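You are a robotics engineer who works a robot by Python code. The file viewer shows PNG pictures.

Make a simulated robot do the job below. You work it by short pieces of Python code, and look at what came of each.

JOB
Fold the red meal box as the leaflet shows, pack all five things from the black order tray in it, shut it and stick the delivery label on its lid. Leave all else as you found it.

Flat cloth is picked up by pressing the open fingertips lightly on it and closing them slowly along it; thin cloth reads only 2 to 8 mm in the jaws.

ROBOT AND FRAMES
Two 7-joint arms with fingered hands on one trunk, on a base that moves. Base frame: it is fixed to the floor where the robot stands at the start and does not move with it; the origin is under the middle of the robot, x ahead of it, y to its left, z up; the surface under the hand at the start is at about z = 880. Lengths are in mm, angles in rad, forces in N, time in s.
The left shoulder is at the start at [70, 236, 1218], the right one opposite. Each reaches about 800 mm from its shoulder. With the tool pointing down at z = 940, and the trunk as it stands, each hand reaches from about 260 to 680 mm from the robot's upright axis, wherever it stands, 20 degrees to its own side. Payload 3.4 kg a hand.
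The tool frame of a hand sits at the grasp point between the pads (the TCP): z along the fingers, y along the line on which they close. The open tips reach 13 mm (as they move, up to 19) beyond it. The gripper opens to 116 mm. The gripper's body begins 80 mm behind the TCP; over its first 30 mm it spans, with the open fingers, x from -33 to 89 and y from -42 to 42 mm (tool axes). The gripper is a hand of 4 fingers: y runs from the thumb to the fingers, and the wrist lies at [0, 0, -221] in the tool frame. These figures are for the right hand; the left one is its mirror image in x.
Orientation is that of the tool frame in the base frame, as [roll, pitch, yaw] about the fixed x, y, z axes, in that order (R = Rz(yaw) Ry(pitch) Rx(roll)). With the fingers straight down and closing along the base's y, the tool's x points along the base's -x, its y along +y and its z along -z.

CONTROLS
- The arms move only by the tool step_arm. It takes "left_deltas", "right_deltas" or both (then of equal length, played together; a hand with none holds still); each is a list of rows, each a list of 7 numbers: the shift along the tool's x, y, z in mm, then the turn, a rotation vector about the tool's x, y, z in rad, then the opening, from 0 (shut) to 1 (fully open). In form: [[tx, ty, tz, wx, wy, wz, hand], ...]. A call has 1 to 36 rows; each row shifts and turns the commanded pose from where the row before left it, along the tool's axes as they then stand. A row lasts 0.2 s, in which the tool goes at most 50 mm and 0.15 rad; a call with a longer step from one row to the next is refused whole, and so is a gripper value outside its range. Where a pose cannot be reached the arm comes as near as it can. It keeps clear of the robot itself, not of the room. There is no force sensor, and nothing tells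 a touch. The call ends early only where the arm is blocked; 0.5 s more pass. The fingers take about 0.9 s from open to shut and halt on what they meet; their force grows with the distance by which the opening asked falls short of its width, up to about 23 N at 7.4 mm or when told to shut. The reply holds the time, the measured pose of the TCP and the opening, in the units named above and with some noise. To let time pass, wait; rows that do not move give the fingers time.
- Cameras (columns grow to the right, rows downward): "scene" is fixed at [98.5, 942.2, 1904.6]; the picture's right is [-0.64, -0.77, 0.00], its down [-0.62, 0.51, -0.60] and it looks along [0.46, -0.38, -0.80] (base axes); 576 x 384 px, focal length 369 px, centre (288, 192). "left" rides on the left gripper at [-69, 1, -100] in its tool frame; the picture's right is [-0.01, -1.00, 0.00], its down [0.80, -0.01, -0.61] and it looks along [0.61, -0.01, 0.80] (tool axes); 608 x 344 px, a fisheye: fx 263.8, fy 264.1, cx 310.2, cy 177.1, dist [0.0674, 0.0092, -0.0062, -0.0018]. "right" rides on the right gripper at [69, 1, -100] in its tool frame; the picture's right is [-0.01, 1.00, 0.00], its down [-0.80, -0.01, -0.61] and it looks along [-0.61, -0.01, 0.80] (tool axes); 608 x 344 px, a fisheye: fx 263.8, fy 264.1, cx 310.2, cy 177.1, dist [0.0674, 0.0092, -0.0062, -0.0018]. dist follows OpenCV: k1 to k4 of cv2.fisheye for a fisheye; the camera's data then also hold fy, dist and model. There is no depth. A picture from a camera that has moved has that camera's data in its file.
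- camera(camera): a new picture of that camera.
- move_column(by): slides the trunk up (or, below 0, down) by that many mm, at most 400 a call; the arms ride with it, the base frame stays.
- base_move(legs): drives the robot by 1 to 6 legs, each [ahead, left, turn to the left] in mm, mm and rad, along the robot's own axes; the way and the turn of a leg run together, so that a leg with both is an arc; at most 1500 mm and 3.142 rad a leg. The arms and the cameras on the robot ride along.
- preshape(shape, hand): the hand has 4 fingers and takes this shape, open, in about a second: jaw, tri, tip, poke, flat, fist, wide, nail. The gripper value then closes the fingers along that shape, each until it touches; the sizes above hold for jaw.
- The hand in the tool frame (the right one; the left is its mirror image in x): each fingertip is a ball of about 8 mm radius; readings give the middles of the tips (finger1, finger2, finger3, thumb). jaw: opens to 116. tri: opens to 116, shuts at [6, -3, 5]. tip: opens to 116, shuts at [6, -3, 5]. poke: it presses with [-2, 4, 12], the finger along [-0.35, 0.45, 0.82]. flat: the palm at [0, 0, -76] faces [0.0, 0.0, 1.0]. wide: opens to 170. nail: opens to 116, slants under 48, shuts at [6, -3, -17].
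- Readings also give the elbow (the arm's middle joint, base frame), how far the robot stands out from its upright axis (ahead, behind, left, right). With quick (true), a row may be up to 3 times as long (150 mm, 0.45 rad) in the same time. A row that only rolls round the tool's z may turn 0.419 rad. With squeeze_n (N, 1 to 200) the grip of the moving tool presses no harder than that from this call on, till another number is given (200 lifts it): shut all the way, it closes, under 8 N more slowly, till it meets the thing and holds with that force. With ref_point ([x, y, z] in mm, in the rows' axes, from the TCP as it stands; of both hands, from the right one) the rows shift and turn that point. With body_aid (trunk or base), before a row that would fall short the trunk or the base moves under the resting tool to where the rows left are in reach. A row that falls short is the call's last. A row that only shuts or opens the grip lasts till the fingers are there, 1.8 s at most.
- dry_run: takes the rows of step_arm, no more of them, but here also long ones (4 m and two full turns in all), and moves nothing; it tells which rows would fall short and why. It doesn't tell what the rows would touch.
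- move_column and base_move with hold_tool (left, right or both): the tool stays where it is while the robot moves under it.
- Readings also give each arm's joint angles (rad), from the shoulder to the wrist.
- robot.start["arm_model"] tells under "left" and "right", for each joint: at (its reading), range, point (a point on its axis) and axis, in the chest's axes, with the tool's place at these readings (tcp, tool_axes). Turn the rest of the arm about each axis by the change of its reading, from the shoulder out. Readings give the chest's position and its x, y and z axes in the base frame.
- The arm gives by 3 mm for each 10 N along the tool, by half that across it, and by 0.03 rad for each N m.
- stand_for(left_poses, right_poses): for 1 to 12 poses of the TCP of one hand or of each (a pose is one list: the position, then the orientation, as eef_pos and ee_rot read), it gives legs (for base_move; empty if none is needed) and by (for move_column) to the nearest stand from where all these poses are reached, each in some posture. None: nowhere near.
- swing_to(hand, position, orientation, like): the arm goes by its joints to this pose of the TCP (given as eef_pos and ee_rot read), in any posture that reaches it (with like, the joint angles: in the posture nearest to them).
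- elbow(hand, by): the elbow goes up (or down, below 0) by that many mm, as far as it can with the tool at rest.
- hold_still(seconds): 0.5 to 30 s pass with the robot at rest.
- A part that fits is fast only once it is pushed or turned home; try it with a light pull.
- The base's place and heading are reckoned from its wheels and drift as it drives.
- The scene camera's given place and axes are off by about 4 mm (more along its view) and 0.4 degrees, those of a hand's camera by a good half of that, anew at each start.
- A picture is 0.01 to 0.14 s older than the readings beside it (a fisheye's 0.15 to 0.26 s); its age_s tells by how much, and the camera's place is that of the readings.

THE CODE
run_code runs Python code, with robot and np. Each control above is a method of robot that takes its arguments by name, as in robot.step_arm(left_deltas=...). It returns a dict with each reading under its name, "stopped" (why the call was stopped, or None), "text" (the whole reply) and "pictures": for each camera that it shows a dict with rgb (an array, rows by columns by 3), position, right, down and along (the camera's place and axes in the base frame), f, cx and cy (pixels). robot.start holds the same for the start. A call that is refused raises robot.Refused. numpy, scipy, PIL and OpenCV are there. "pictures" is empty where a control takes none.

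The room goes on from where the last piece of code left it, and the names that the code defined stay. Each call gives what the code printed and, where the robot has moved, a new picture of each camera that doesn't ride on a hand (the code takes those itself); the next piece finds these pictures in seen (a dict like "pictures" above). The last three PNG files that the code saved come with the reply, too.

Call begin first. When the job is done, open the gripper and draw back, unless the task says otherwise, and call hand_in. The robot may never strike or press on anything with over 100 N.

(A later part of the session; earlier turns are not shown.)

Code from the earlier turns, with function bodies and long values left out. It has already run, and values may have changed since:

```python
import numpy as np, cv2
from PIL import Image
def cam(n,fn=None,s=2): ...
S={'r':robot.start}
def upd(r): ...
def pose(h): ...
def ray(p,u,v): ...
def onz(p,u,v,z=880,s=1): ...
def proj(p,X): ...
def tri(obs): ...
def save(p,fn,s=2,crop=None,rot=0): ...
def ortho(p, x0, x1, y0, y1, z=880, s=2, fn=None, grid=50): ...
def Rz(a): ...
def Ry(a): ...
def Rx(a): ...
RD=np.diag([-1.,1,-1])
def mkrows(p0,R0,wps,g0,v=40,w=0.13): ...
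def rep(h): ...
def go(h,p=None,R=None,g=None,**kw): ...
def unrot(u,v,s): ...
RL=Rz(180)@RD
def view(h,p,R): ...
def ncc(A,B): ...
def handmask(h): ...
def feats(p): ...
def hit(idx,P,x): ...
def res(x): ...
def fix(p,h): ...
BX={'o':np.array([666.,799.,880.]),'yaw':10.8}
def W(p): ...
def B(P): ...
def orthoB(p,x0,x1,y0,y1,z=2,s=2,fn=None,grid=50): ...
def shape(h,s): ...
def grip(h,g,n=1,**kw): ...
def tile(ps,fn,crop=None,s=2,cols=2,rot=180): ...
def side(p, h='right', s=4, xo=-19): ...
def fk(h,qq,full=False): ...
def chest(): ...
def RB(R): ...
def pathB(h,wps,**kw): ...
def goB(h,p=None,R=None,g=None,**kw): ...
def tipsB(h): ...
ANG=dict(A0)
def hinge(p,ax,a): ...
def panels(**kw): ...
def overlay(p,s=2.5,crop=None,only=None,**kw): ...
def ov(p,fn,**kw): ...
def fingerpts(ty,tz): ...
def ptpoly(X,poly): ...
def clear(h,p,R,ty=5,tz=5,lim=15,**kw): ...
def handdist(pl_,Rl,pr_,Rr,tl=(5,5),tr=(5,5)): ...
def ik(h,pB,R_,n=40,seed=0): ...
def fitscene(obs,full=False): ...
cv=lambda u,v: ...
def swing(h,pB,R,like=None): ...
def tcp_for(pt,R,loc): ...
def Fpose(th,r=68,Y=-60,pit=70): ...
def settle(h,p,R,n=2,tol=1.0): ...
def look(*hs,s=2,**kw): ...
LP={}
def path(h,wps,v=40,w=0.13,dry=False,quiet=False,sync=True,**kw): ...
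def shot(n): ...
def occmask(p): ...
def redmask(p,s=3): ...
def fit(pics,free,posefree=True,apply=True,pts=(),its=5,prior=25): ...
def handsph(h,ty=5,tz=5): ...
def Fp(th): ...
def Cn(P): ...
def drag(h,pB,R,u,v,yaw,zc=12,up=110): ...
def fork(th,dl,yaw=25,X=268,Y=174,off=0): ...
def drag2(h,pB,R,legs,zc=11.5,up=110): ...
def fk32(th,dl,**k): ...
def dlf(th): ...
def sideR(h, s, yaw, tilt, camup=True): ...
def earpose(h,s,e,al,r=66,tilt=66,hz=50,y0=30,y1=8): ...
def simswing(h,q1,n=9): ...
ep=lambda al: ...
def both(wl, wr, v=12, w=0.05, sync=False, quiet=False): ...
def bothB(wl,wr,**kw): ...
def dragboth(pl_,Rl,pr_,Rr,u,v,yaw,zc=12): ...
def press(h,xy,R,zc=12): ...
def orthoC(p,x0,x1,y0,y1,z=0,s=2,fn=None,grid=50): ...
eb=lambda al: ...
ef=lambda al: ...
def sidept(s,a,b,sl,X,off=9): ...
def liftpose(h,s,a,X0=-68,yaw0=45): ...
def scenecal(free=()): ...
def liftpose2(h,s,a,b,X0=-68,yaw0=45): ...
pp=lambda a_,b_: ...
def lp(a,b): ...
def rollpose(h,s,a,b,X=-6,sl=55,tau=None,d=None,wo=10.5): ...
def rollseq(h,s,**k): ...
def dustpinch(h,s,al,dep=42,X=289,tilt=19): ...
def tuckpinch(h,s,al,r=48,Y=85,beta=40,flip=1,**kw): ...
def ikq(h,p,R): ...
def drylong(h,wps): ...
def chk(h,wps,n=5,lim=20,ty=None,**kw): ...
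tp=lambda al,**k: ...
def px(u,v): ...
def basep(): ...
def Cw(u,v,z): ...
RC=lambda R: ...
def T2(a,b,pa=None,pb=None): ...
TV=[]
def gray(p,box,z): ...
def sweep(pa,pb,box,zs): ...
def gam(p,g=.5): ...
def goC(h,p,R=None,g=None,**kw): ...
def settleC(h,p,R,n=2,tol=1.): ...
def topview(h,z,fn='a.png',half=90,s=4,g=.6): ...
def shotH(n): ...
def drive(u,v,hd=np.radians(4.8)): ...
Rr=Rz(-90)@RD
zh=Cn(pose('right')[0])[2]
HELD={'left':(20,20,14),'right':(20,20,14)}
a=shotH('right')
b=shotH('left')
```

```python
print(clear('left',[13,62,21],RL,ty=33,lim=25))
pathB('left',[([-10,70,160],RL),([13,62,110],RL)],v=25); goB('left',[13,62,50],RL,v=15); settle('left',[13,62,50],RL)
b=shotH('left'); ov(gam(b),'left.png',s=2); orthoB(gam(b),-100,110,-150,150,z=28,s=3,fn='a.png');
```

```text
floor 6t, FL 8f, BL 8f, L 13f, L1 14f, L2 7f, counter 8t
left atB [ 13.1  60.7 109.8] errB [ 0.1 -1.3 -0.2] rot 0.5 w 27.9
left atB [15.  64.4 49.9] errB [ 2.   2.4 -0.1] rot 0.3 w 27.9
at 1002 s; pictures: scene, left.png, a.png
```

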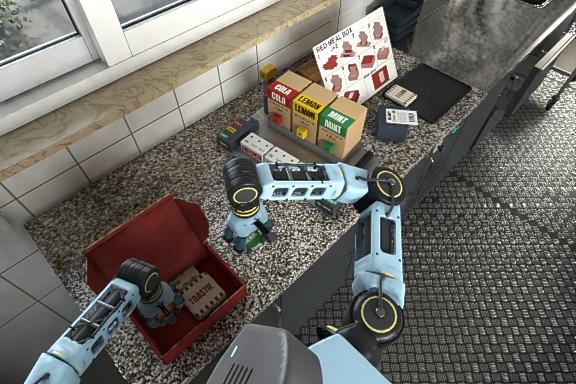

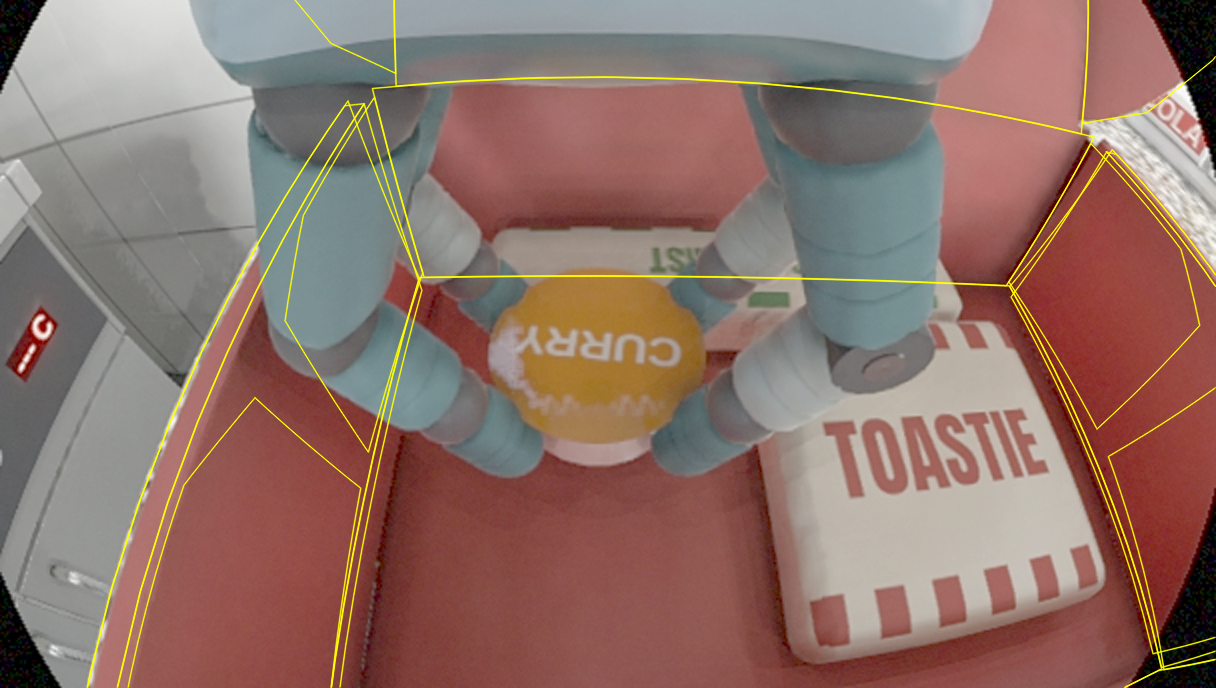

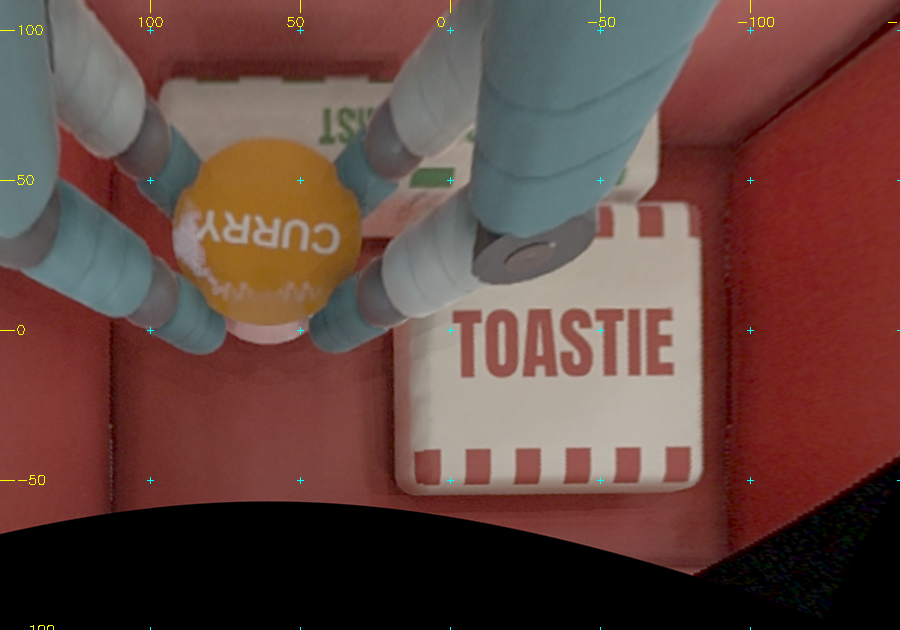

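```python
goB('left',[13,61,21],RL,v=6,sync=False)
grip('left',.42); HELD['left']=None
goB('left',[13,60,45],RL,v=6,sync=False); goB('left',[5,60,130],RL,v=20,sync=False); goB('left',[-80,270,250],RL,g=1,v=35)
print(clear('right',[-44,61,20],RD,ty=33,lim=25))
pathB('right',[([-50,30,170],RD),([-44,61,115],RD)],v=25); settle('right',[-44,61,115],RD); goB('right',[-44,61,50],RD,v=15,sync=False); settle('right',[-44,61,50],RD)
a=shotH('right'); ov(gam(a),'right.png',s=2); orthoB(gam(a),-100,110,-150,150,z=24,s=3,fn='a.png');
```

```text
left atB [13.3 60.4 19.5] errB [ 0.3 -0.6 -1.5] rot 0.4 w 27.8
left w 49.5 [[-18.6, 32.2, 3.4], [19.0, 33.1, 4.0], [18.9, -32.6, 4.8], [-17.6, -31.5, 4.1]]
left atB [12.1 58.1 43.9] errB [-0.9 -1.9 -1.1] rot 0.4 w 49.5
left atB [  6.2  58.2 129.1] errB [ 1.2 -1.8 -0.9] rot 0.4 w 49.8
left atB [-82.2 269.1 247.8] errB [-2.2 -0.9 -2.2] rot 0.3 w 115.6
floor 5t, F 16t, FL 9f, L 14f, L1 15f, L2 8f, counter 7t
right atB [-44.5  62.9 114.2] errB [-0.5  1.9 -0.8] rot 0.1 w 29.1
right atB [-46.1  61.1  50.6] errB [-2.1  0.1  0.6] rot 0.4 w 29.0
at 1020 s; pictures: scene, right.png, a.png
```

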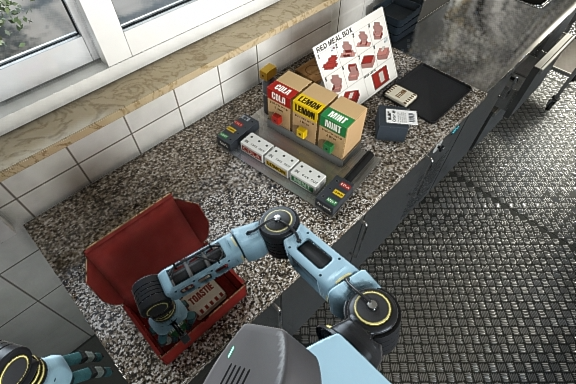

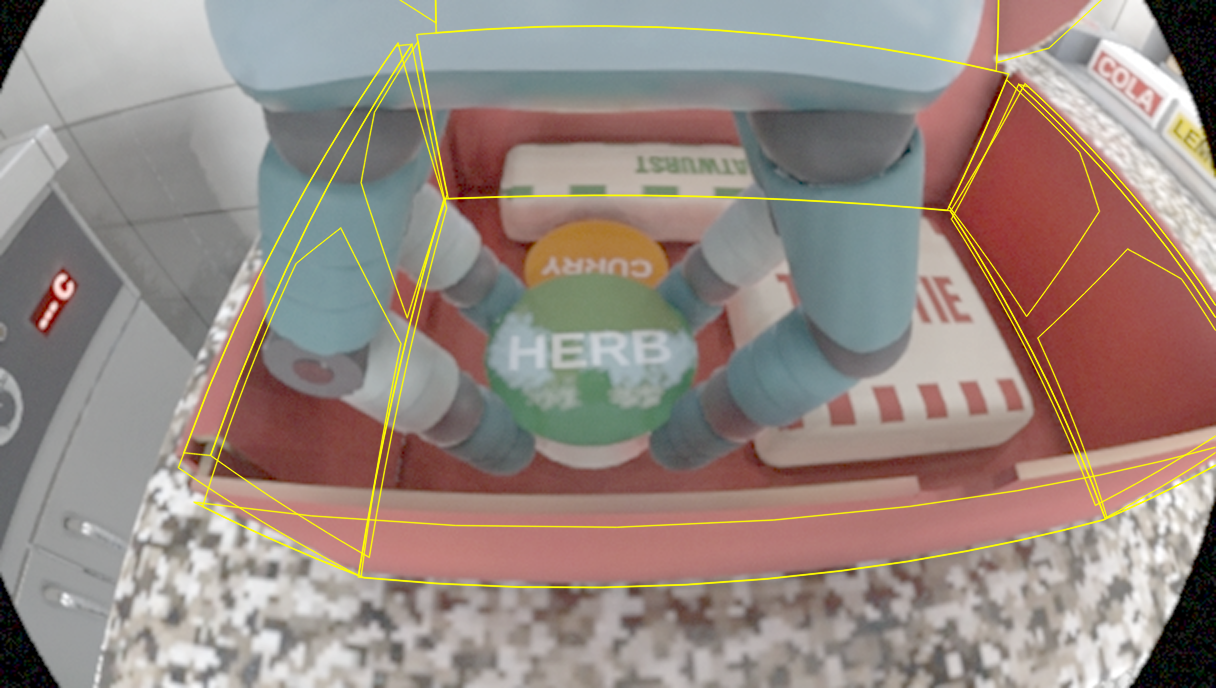

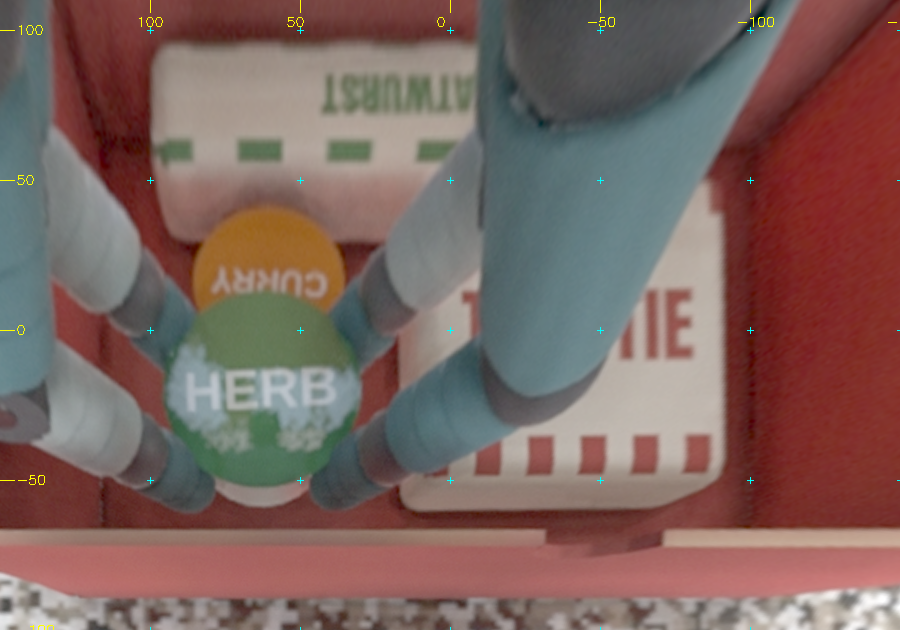

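```python
goB('right',[-42,61,20.5],RD,v=6,sync=False)
grip('right',.42); HELD['right']=None
goB('right',[-41,60,45],RD,v=6,sync=False); goB('right',[-38,58,130],RD,v=20,sync=False); goB('right',[-35,0,150],RD,g=1,v=25); upd(robot.hold_still(seconds=.5))
a=shotH('right'); ov(gam(a),'right.png',s=2); orthoB(gam(a),-100,110,-150,150,z=26,s=3,fn='a.png');
```

```text
right atB [-43.   61.3  20.4] errB [-1.   0.3 -0.1] rot 0.2 w 28.9
right w 48.8 [[19.2, 31.5, 5.7], [-18.2, 33.0, 5.0], [-18.8, -33.4, 4.5], [19.0, -33.7, 5.3]]
right atB [-40.7  59.2  45.9] errB [ 0.3 -0.8  0.9] rot 0.2 w 48.7
right atB [-35.7  57.3 130.3] errB [ 2.3 -0.7  0.3] rot 0.2 w 48.7
right atB [-37.2   1.6 147.7] errB [-2.2  1.6 -2.3] rot 0.1 w 115.3
at 1028 s; pictures: scene, right.png, a.png
```

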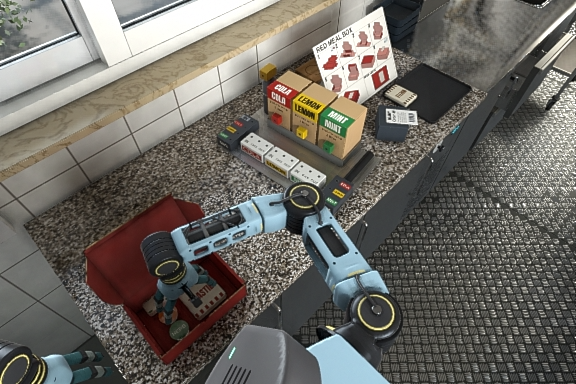

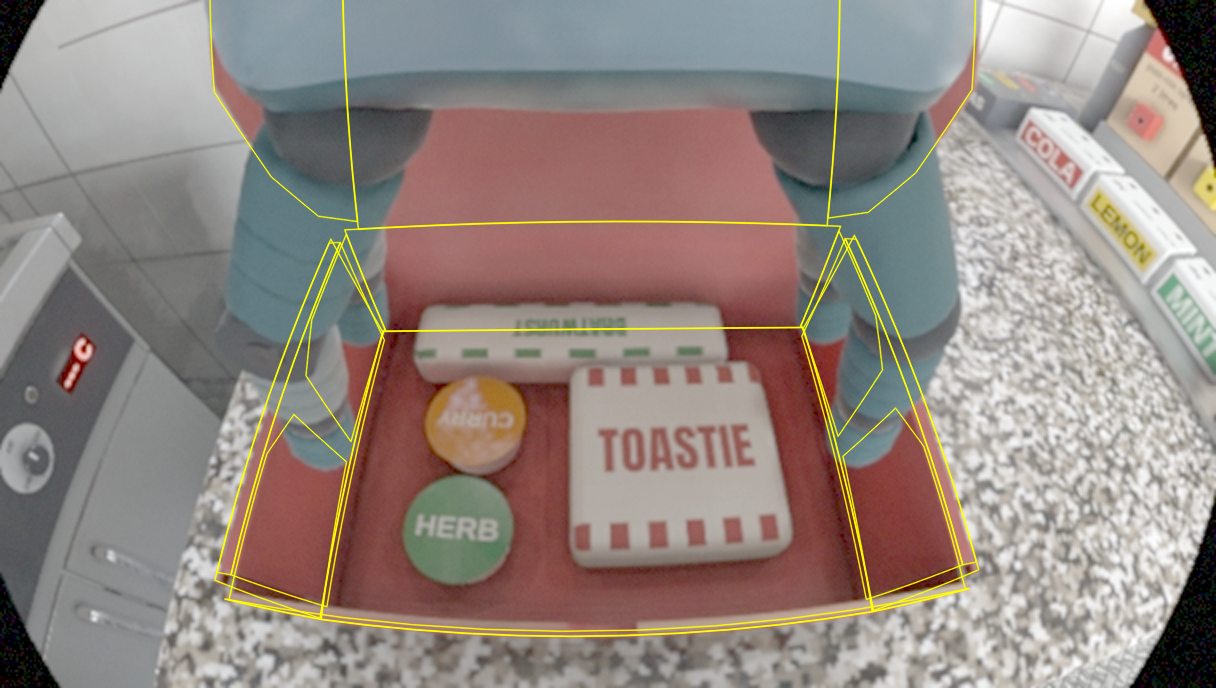

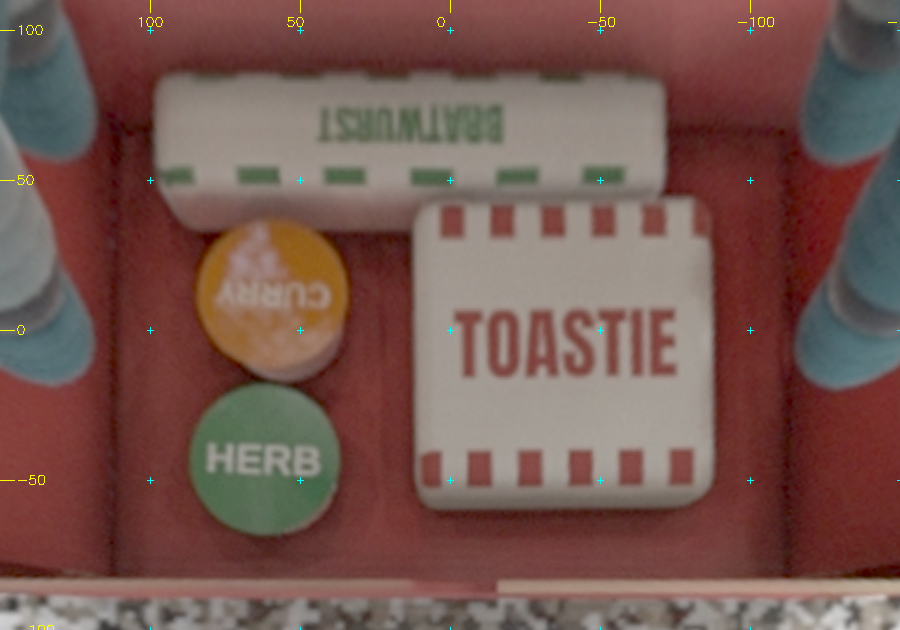

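```python
goB('right',[-80,-190,250],RD,g=1,v=35)
upd(robot.move_column(by=45)); print(Cn(pose('left')[0]),Cn(pose('right')[0]))
drive(-345,-1520)
upd(robot.move_column(by=-50))
goC('left',(170,-1430,140),RL,.35)
upd(robot.hold_still(seconds=.5)); t1=shot('left')
orthoC(gam(t1),100,340,-1560,-1300,z=21,s=3,fn='a.png'); save(gam(t1),'b.png',rot=180)
```

```text
right atB [ -80.  -189.4  249.9] errB [ 0.   0.6 -0.1] rot 0.1 w 115.3
[ 64.6  43.3 291.7] [  62.7 -416.2  296.1]
[[2.3749746201202147, -1341.904303149628, 0.0]]
None [192.2, -415.3, 0.114] [ -324.5 -1546.5     0. ] 115.6 115.3
left atC [  173.3 -1431.4   139.1] w 39.0
at 1043 s; pictures: scene, a.png, b.png
```

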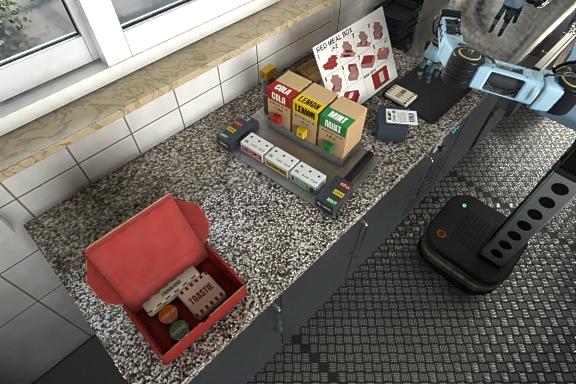

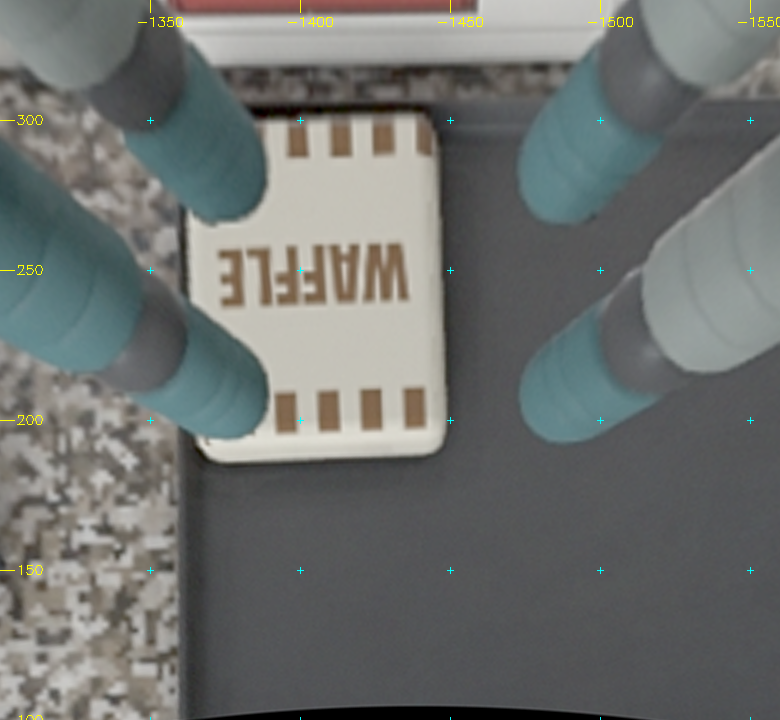

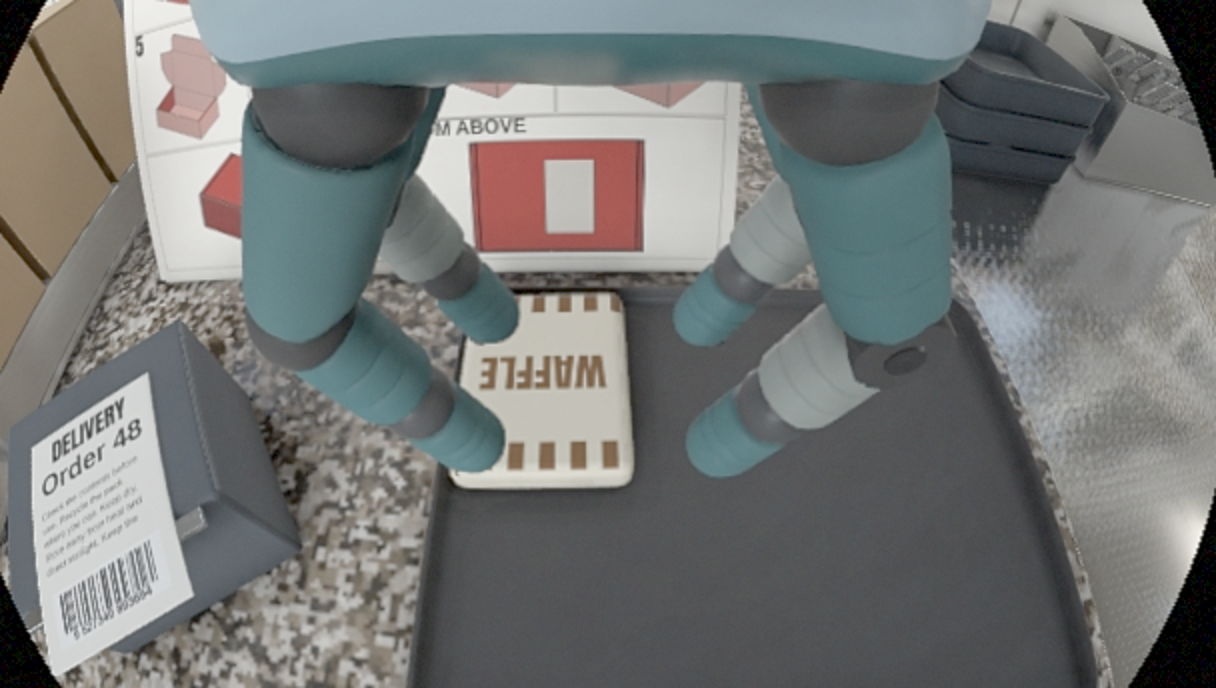

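```python
goC('left',(238,-1405,60),RL,.3,v=20); settleC('left',(238,-1405,44),RL,n=3)
for z in (38,35,32):
    goC('left',(238,-1405,z),RL,v=3,sync=False); upd(robot.hold_still(seconds=.5)); print(z,Cn(pose('left')[0]),S['r']['left_fingertips'])
topview('left',21,half=90,s=3);
```

```text
left atC [  234.7 -1404.8    58.7] w 34.4
left atC [  238.8 -1406.     38.9] w 35.0
38 [  238.7 -1406.     38.7] [[-19.3, 25.7, 5.2], [18.9, 26.4, 5.4], [18.3, -25.4, 3.7], [-16.7, -25.3, 5.6]]
left atC [  237.7 -1405.4    37.8] w 35.0
35 [  237.8 -1405.6    37.7] [[-19.3, 25.7, 5.2], [18.9, 26.4, 5.4], [18.3, -25.4, 3.7], [-19.7, -26.2, 5.3]]
left atC [  237.8 -1405.4    37.5] w 35.5
32 [  237.7 -1405.5    37.4] [[-19.1, 26.1, 4.3], [19.0, 26.3, 4.1], [18.3, -25.4, 3.7], [-18.4, -25.0, 4.2]]
at 1052 s; pictures: scene, a.png
```

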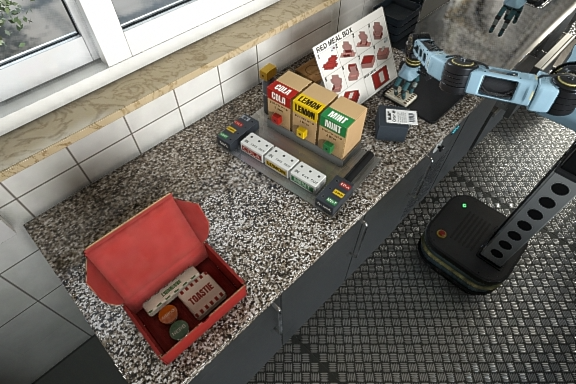

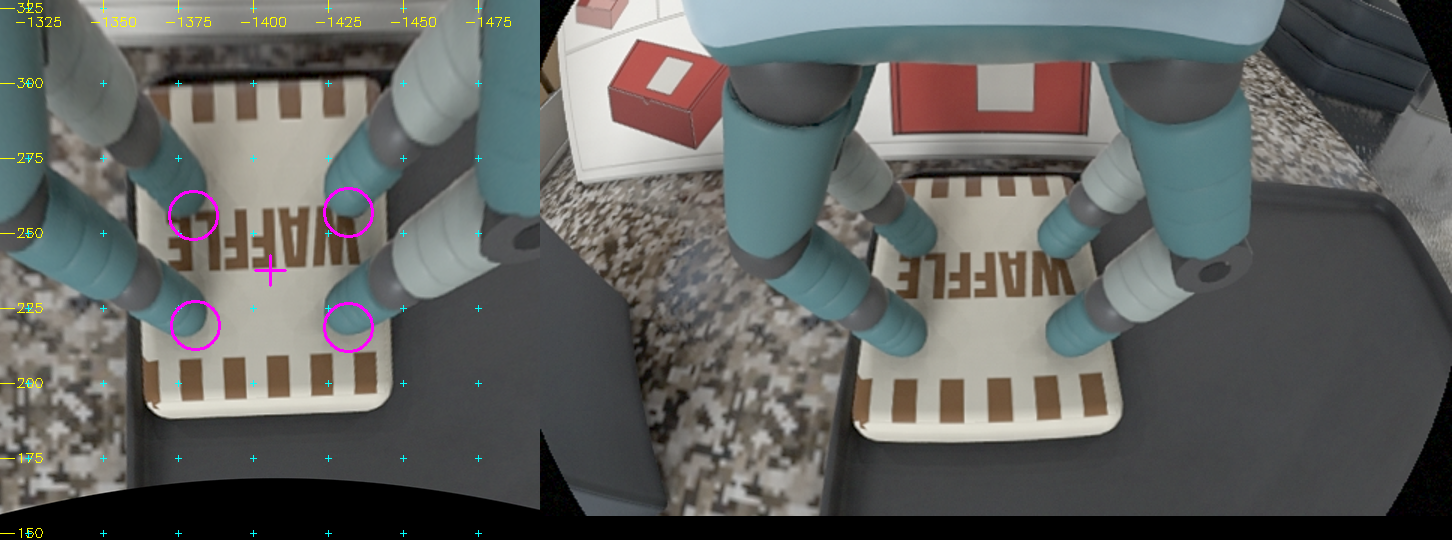

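```python
goC('left',(238,-1405,35),RL,v=3,sync=False)
goC('left',(224,-1421,35),RL,v=4,sync=False); upd(robot.hold_still(seconds=.5))
topview('left',23,half=90,s=3);
```

```text
left atC [  238.  -1405.6    38.1] w 32.4
left atC [  224.8 -1420.9    37.1] w 35.9
at 1055 s; pictures: scene, a.png
```

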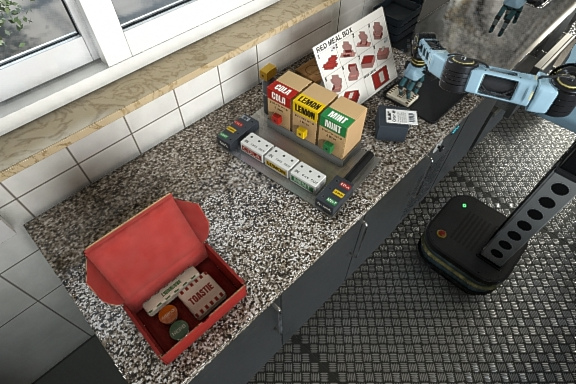

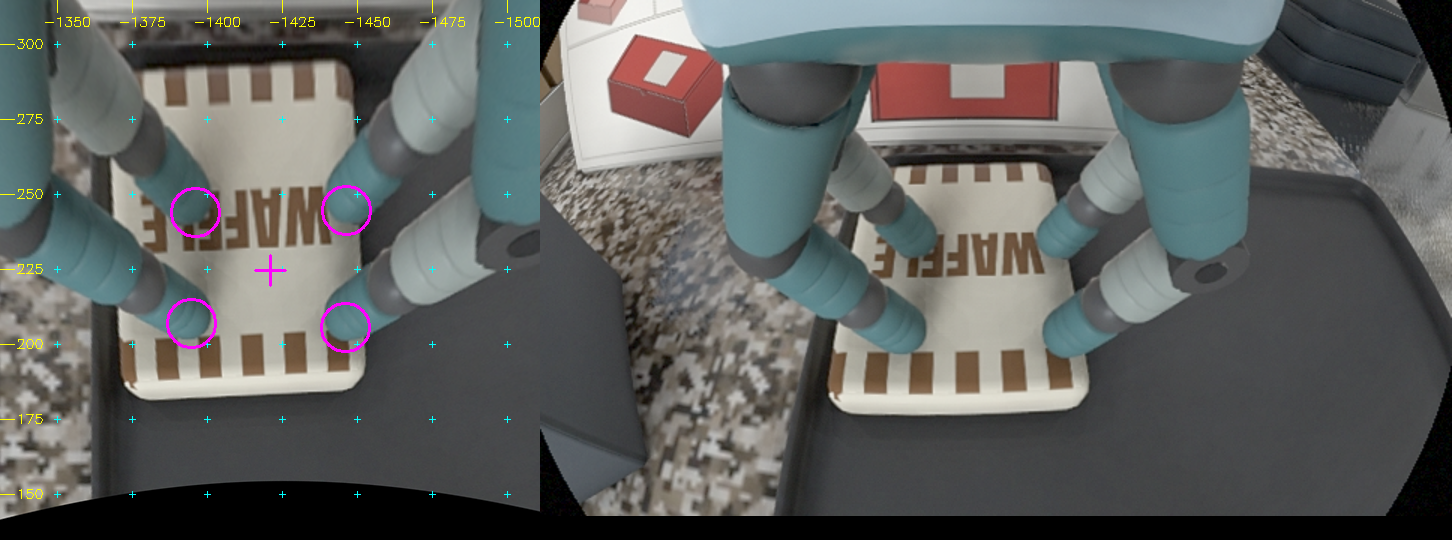

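```python
goC('left',(224,-1421,60),RL,v=8,sync=False)
goC('left',(238,-1413,55),RL,.98,v=10); settleC('left',(238,-1413,45),RL,n=3)
goC('left',(238,-1413,30),RL,v=5,sync=False)
goC('left',(238,-1452,30),RL,v=4,sync=False); 
goC('left',(238,-1440,30),RL,v=6,sync=False); upd(robot.hold_still(seconds=.5))
topview('left',23,half=90,s=3);
```

```text
left atC [  225.  -1420.3    60.1] w 35.8
left atC [  237.4 -1413.5    55.9] w 114.6
left atC [  238.7 -1413.8    29.5] w 114.6
left atC [  238.8 -1452.2    30.8] w 114.6
left atC [  238.6 -1439.7    30.6] w 114.6
at 1065 s; pictures: scene, a.png
```

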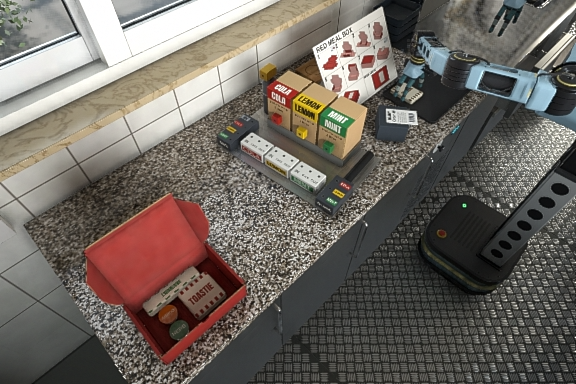

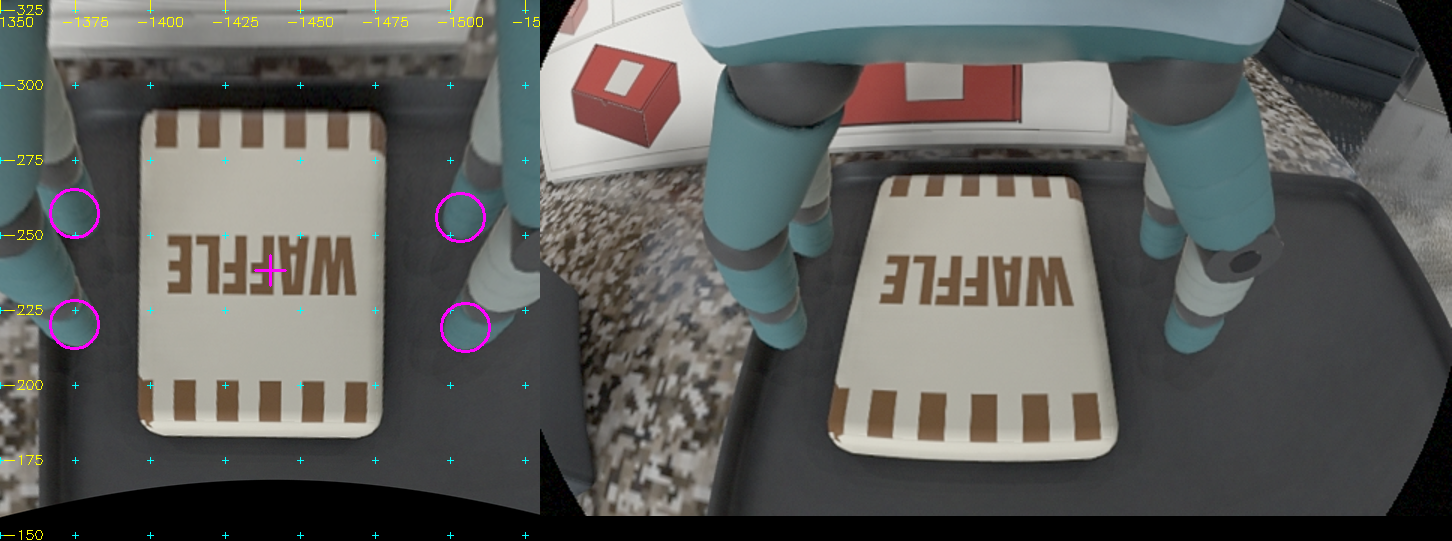

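```python
goC('left',(238,-1437,30),RL,v=4,sync=False); grip('left',.85,squeeze_n=12); settleC('left',(238,-1437,30),RL)
goC('left',(238,-1437,20.5),RL,v=4,sync=False)
grip('left',0); zw=Cn(pose('left')[0])[2]; print(zw)
goC('left',(232,-1439,65),RL,v=10,sync=False); upd(robot.hold_still(seconds=.5))
topview('left',23+45,half=90,s=3);
```

```text
left atC [  238.1 -1437.3    28.8] w 114.6
left w 97.1 [[-18.8, 56.0, 5.5], [18.9, 56.0, 5.3], [19.0, -56.9, 4.2], [-18.3, -58.0, 4.4]]
left atC [  237.6 -1438.1    19.7] w 98.1
left w 78.7 [[-19.0, 49.4, 4.7], [18.7, 49.3, 4.9], [18.8, -47.1, 5.2], [-18.2, -47.0, 4.2]]
19.899999999999977
left atC [  232.1 -1440.9    63.5] w 78.3
at 1074 s; pictures: scene, a.png
```

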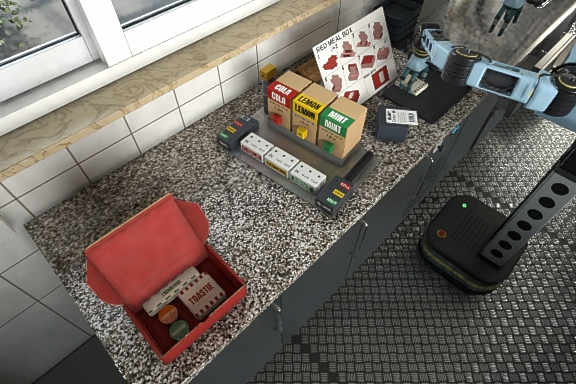

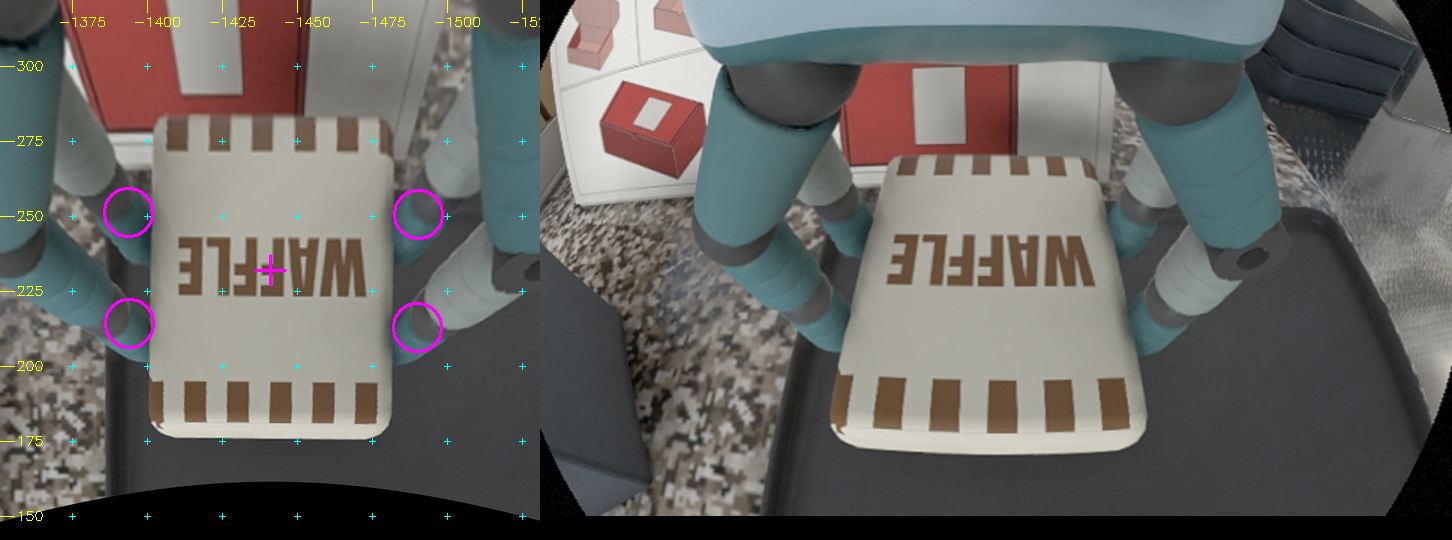

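```python
goC('left',(170,-1440,170),RL,v=25,sync=False); goC('left',(70,-1320,250),RL,v=30,sync=False)
p=TV[0]
# pinhole re-projection looking at the leaflet
def persp(p,target,up,f=1400,w=900,h=600):
    d=target-p['position']; d/=np.linalg.norm(d); r=np.cross(d,up); r/=np.linalg.norm(r); dn=np.cross(d,r)
    U,V=np.meshgrid(np.arange(w)-w/2,np.arange(h)-h/2); P=p['position']+(d*f+U[...,None]*r+V[...,None]*dn)*.2
    uv=proj(p,P).astype(np.float32); return cv2.remap(p['rgb'],uv[...,0],uv[...,1],cv2.INTER_CUBIC)
tg=p['position']+300*ray(p,*unrot(598,160,2)); im=persp(p,tg,np.array([0,0,1.]),f=1800); Image.fromarray(im).save('a.png')
m=((im[...,0].astype(int)-im[...,1]>45)).astype(np.uint8); cs,hi=cv2.findContours(m,cv2.RETR_CCOMP,cv2.CHAIN_APPROX_NONE); cs=sorted(cs,key=cv2.contourArea)[::-1]
def quad(c):
    c=c[:,0].astype(float); s=c.sum(1); d=c[:,0]-c[:,1]; return np.float32([c[s.argmin()],c[d.argmax()],c[s.argmax()],c[d.argmin()]])
H=cv2.getPerspectiveTransform(quad(cs[0]),np.float32([[90,137],[90,-137],[-90,-137],[-90,137]])); print(cv2.perspectiveTransform(quad(cs[1])[None],H))
p=LP['left']; tg=p['position']+300*ray(p,*unrot((653-540)/1.5*2,128/1.5*2,2)); Image.fromarray(persp(p,tg,np.array([0,0,1.]),f=1600)).save('b.png')
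```

```text
left atC [  169.6 -1441.5   168.6] w 78.3
left atC [   68.3 -1319.7   249.7] w 78.3
[[[ 61.7  15.3]
  [ 62.2 -65.4]
  [-66.8 -64.8]
  [-68.6  16.2]]]
at 1077 s; pictures: scene, a.png, b.png
```

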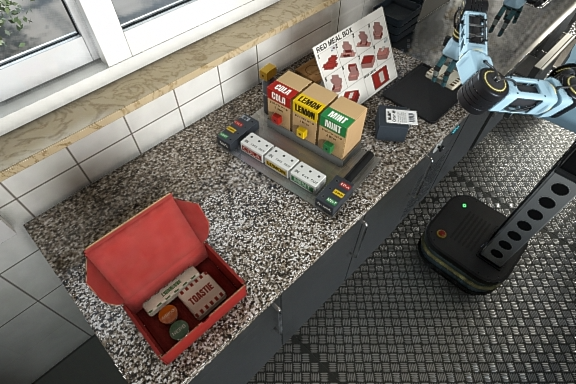

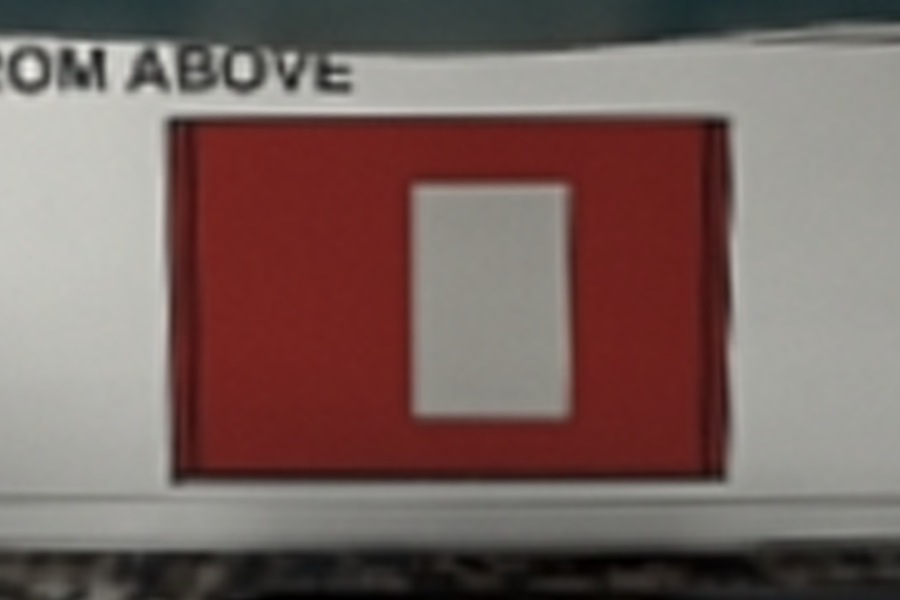

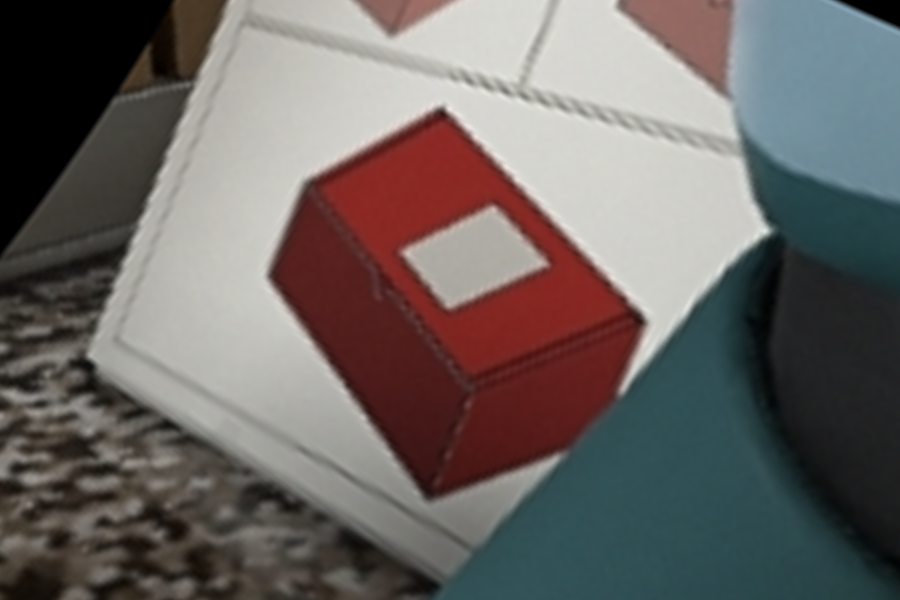

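```python
upd(robot.move_column(by=50)); print(Cn(pose('left')[0]),Cn(pose('right')[0]))
drive(-345,-255)
upd(robot.move_column(by=-45))
HELD={'left':(53,40,12),'right':None}; ANG['F']=87.5
upd(robot.hold_still(seconds=.5)); a=shotH('right'); b=shotH('left')
fit([a,b],[],its=7); fit([a,b],[],its=7)
ov(a,'right.png',s=2); ov(b,'left.png',s=2); print(BX)
```

```text
[   69.  -1320.3   298.7] [   82.5 -1769.7   295.9]
[[18.511214165264256, 1291.0818668359743, 0.0], [0, 0, -0.030224195904272194]]
None [75.5, 899.1, 0.07] [-330.8 -226.9    0. ] 78.3 115.3
fit d [-4.2 16.8  0.4] {} n [169, 109] med 0.66
fit d [-0. -0.  0.] {} n [168, 109] med 0.65
{'o': array([544.3, 955.1, 880. ]), 'yaw': np.float64(4.49375979000965)}
at 1087 s; pictures: scene, right.png, left.png
```

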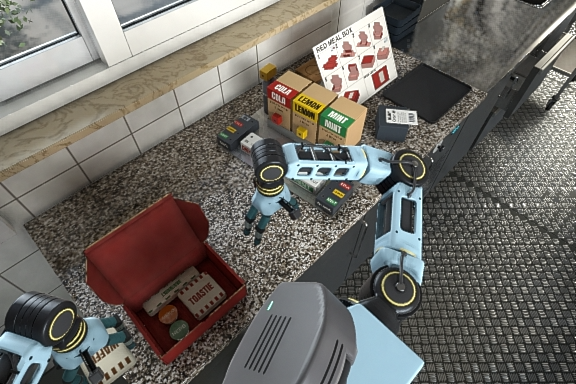

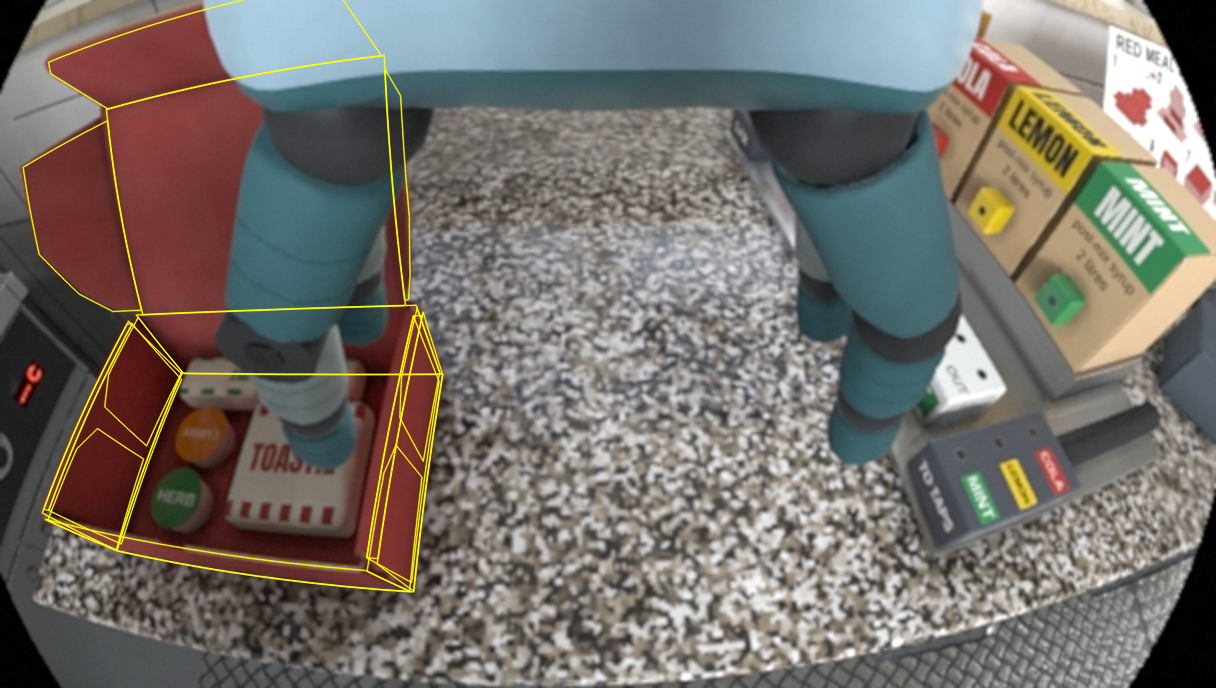

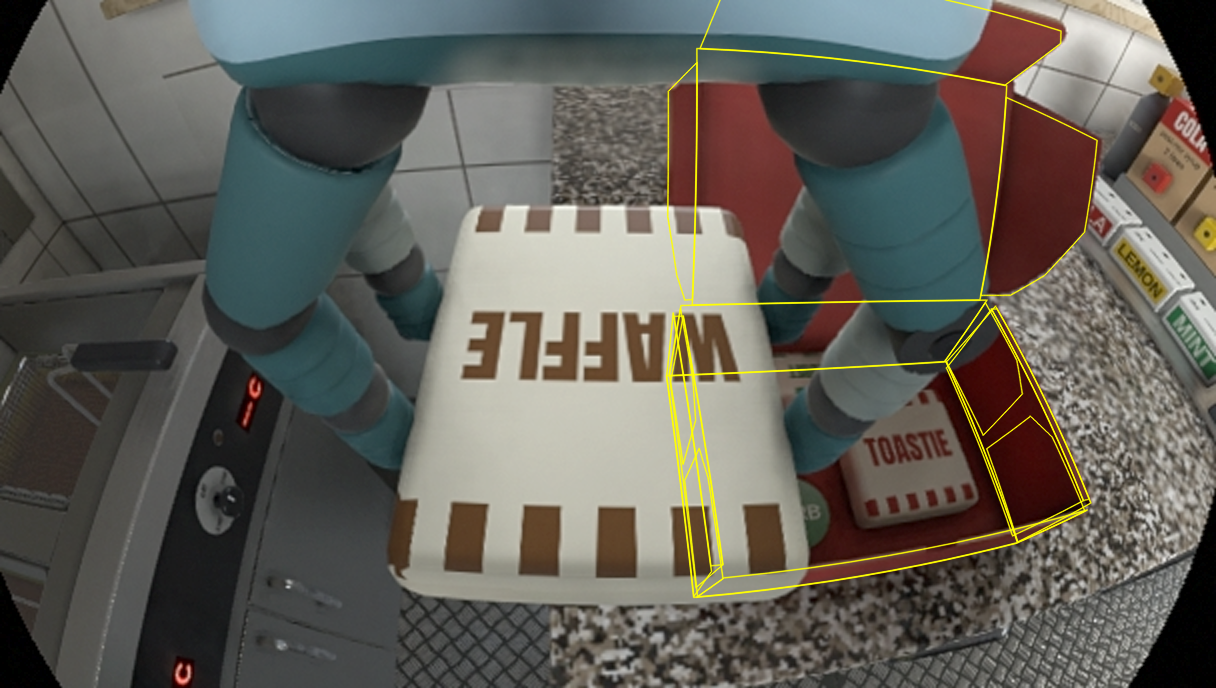

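```python
print(clear('left',[-11,-36,46],RL,ty=57,lim=25))
pathB('left',[([-25,20,170],RL),([-11,-36,125],RL)],v=25); settle('left',[-11,-36,125],RL); goB('left',[-11,-36,62],RL,v=15,sync=False); settle('left',[-11,-36,62],RL)
for z in (52,48,45):
    goB('left',[-11,-36,z],RL,v=3,sync=False,quiet=True); upd(robot.hold_still(seconds=.5)); print(z,B(pose('left')[0]))
b=shotH('left'); save(gam(b),'left.png',rot=180)
```

```text
left atB [ -9.4 -36.  124.7] errB [ 1.6 -0.  -0.3] rot 0.2 w 78.1
left atB [-13.4 -37.   60.9] errB [-2.4 -1.  -1.1] rot 0.4 w 78.1
52 [-11.3 -37.4  53. ]
48 [-12.  -36.3  48.4]
45 [-11.2 -37.1  45.4]
at 1101 s; pictures: scene, left.png
```

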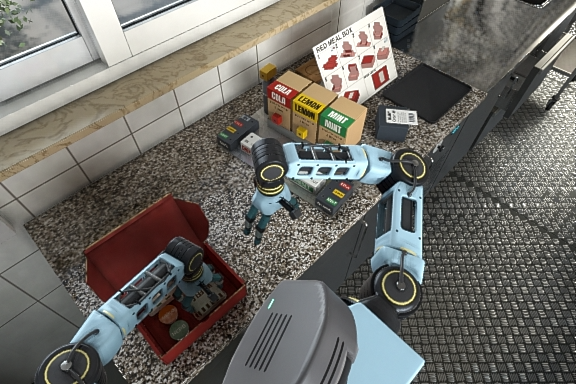

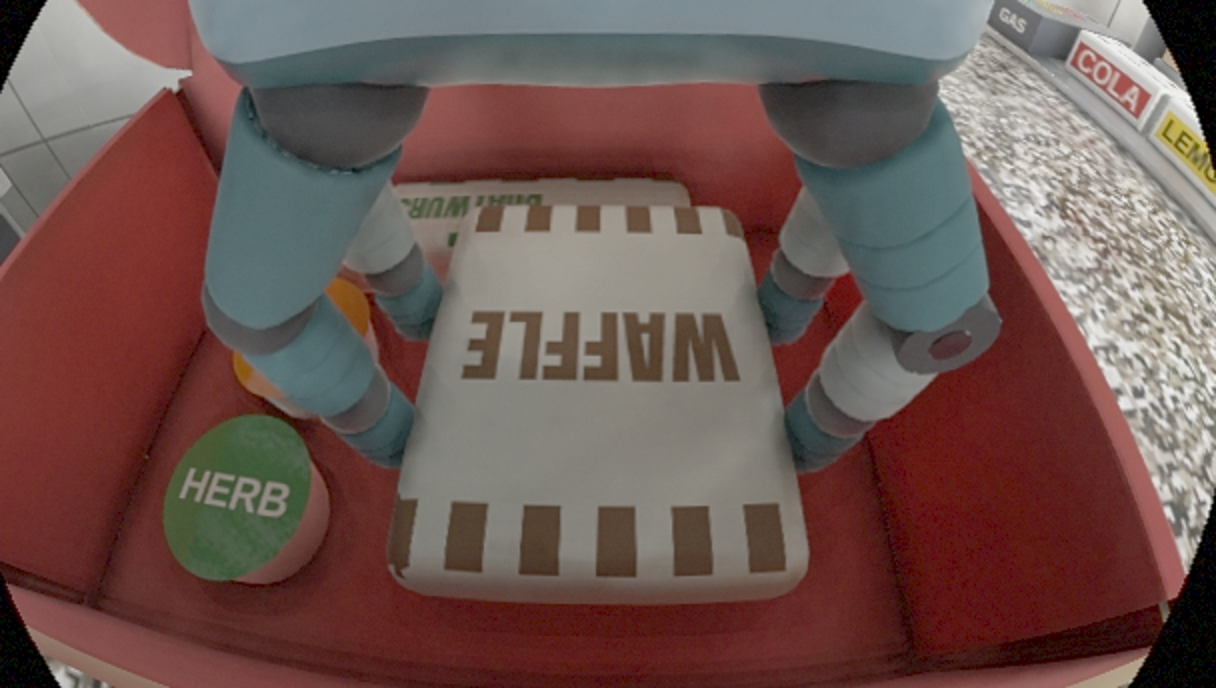

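```python
goB('left',[-11,-36,43],RL,v=3,sync=False)
grip('left',.85); HELD['left']=None
goB('left',[-11,-36,70],RL,v=6,sync=False); goB('left',[-15,-30,135],RL,v=20,sync=False); goB('left',[-35,0,150],RL,g=1,v=20); upd(robot.hold_still(seconds=.5))
b=shotH('left'); save(gam(b),'left.png',rot=180); orthoB(gam(b),-100,110,-150,150,z=47,s=3,fn='a.png');
goB('left',[-60,230,250],RL,v=35); upd(robot.hold_still(seconds=.5)); a=shotH('right'); b=shotH('left')
fit([a,b],['F','Bk','lid','T','DL','DR'],its=7,prior=3); scenecal()
print(ANG,BX,B([*basep()[:2],880]),chest()[0])
```

```text
left atB [-11.2 -38.   43.4] errB [-0.2 -2.   0.4] rot 0.6 w 78.0
left w 98.4 [[-19.2, 58.1, 5.1], [19.2, 57.5, 4.7], [18.7, -57.3, 3.6], [-18.7, -57.6, 4.0]]
left atB [-10.5 -37.5  71.5] errB [ 0.5 -1.5  1.5] rot 0.6 w 98.4
left atB [-15.1 -32.1 136.1] errB [-0.1 -2.1  1.1] rot 0.6 w 98.4
left atB [-34.8   1.7 150.1] errB [0.2 1.7 0.1] rot 0.1 w 114.8
left atB [-60.3 230.3 250.5] errB [-0.3  0.3  0.5] rot 0.2 w 114.9
fit d [-0.3  0.2  0. ] {'F': '89.2±0.6', 'Bk': '83.6±0.4', 'lid': '-23.2±0.7', 'T': '61.5±0.4', 'DL': '66.4±0.4', 'DR': '63.0±2.6'} n [177, 205] med 0.62
fit d [  6.3 -21.1   0.3] {} n [162] med 0.73
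[ -4.1  49.7  -4.8  -4.    3.4 -15.9]
{'F': 89.19539422683967, 'Bk': 83.63436171929581, 'FL': 90, 'FR': 90, 'BL': 90, 'BR': 90, 'L': 87, 'L1': 93, 'L2': 90, 'R': 87, 'R1': 93, 'R2': 90, 'lid': -23.227932683642983, 'T': 61.50797270722121, 'DL': 66.36644186647425, 'DR': 62.954139008607285} {'o': array([544. , 955.2, 880. ]), 'yaw': np.float64(4.5077033442381556)} [-471.5  -19.1    0. ] [  80.4  904.7 1236.1]
at 1110 s; pictures: scene, left.png, a.png
```

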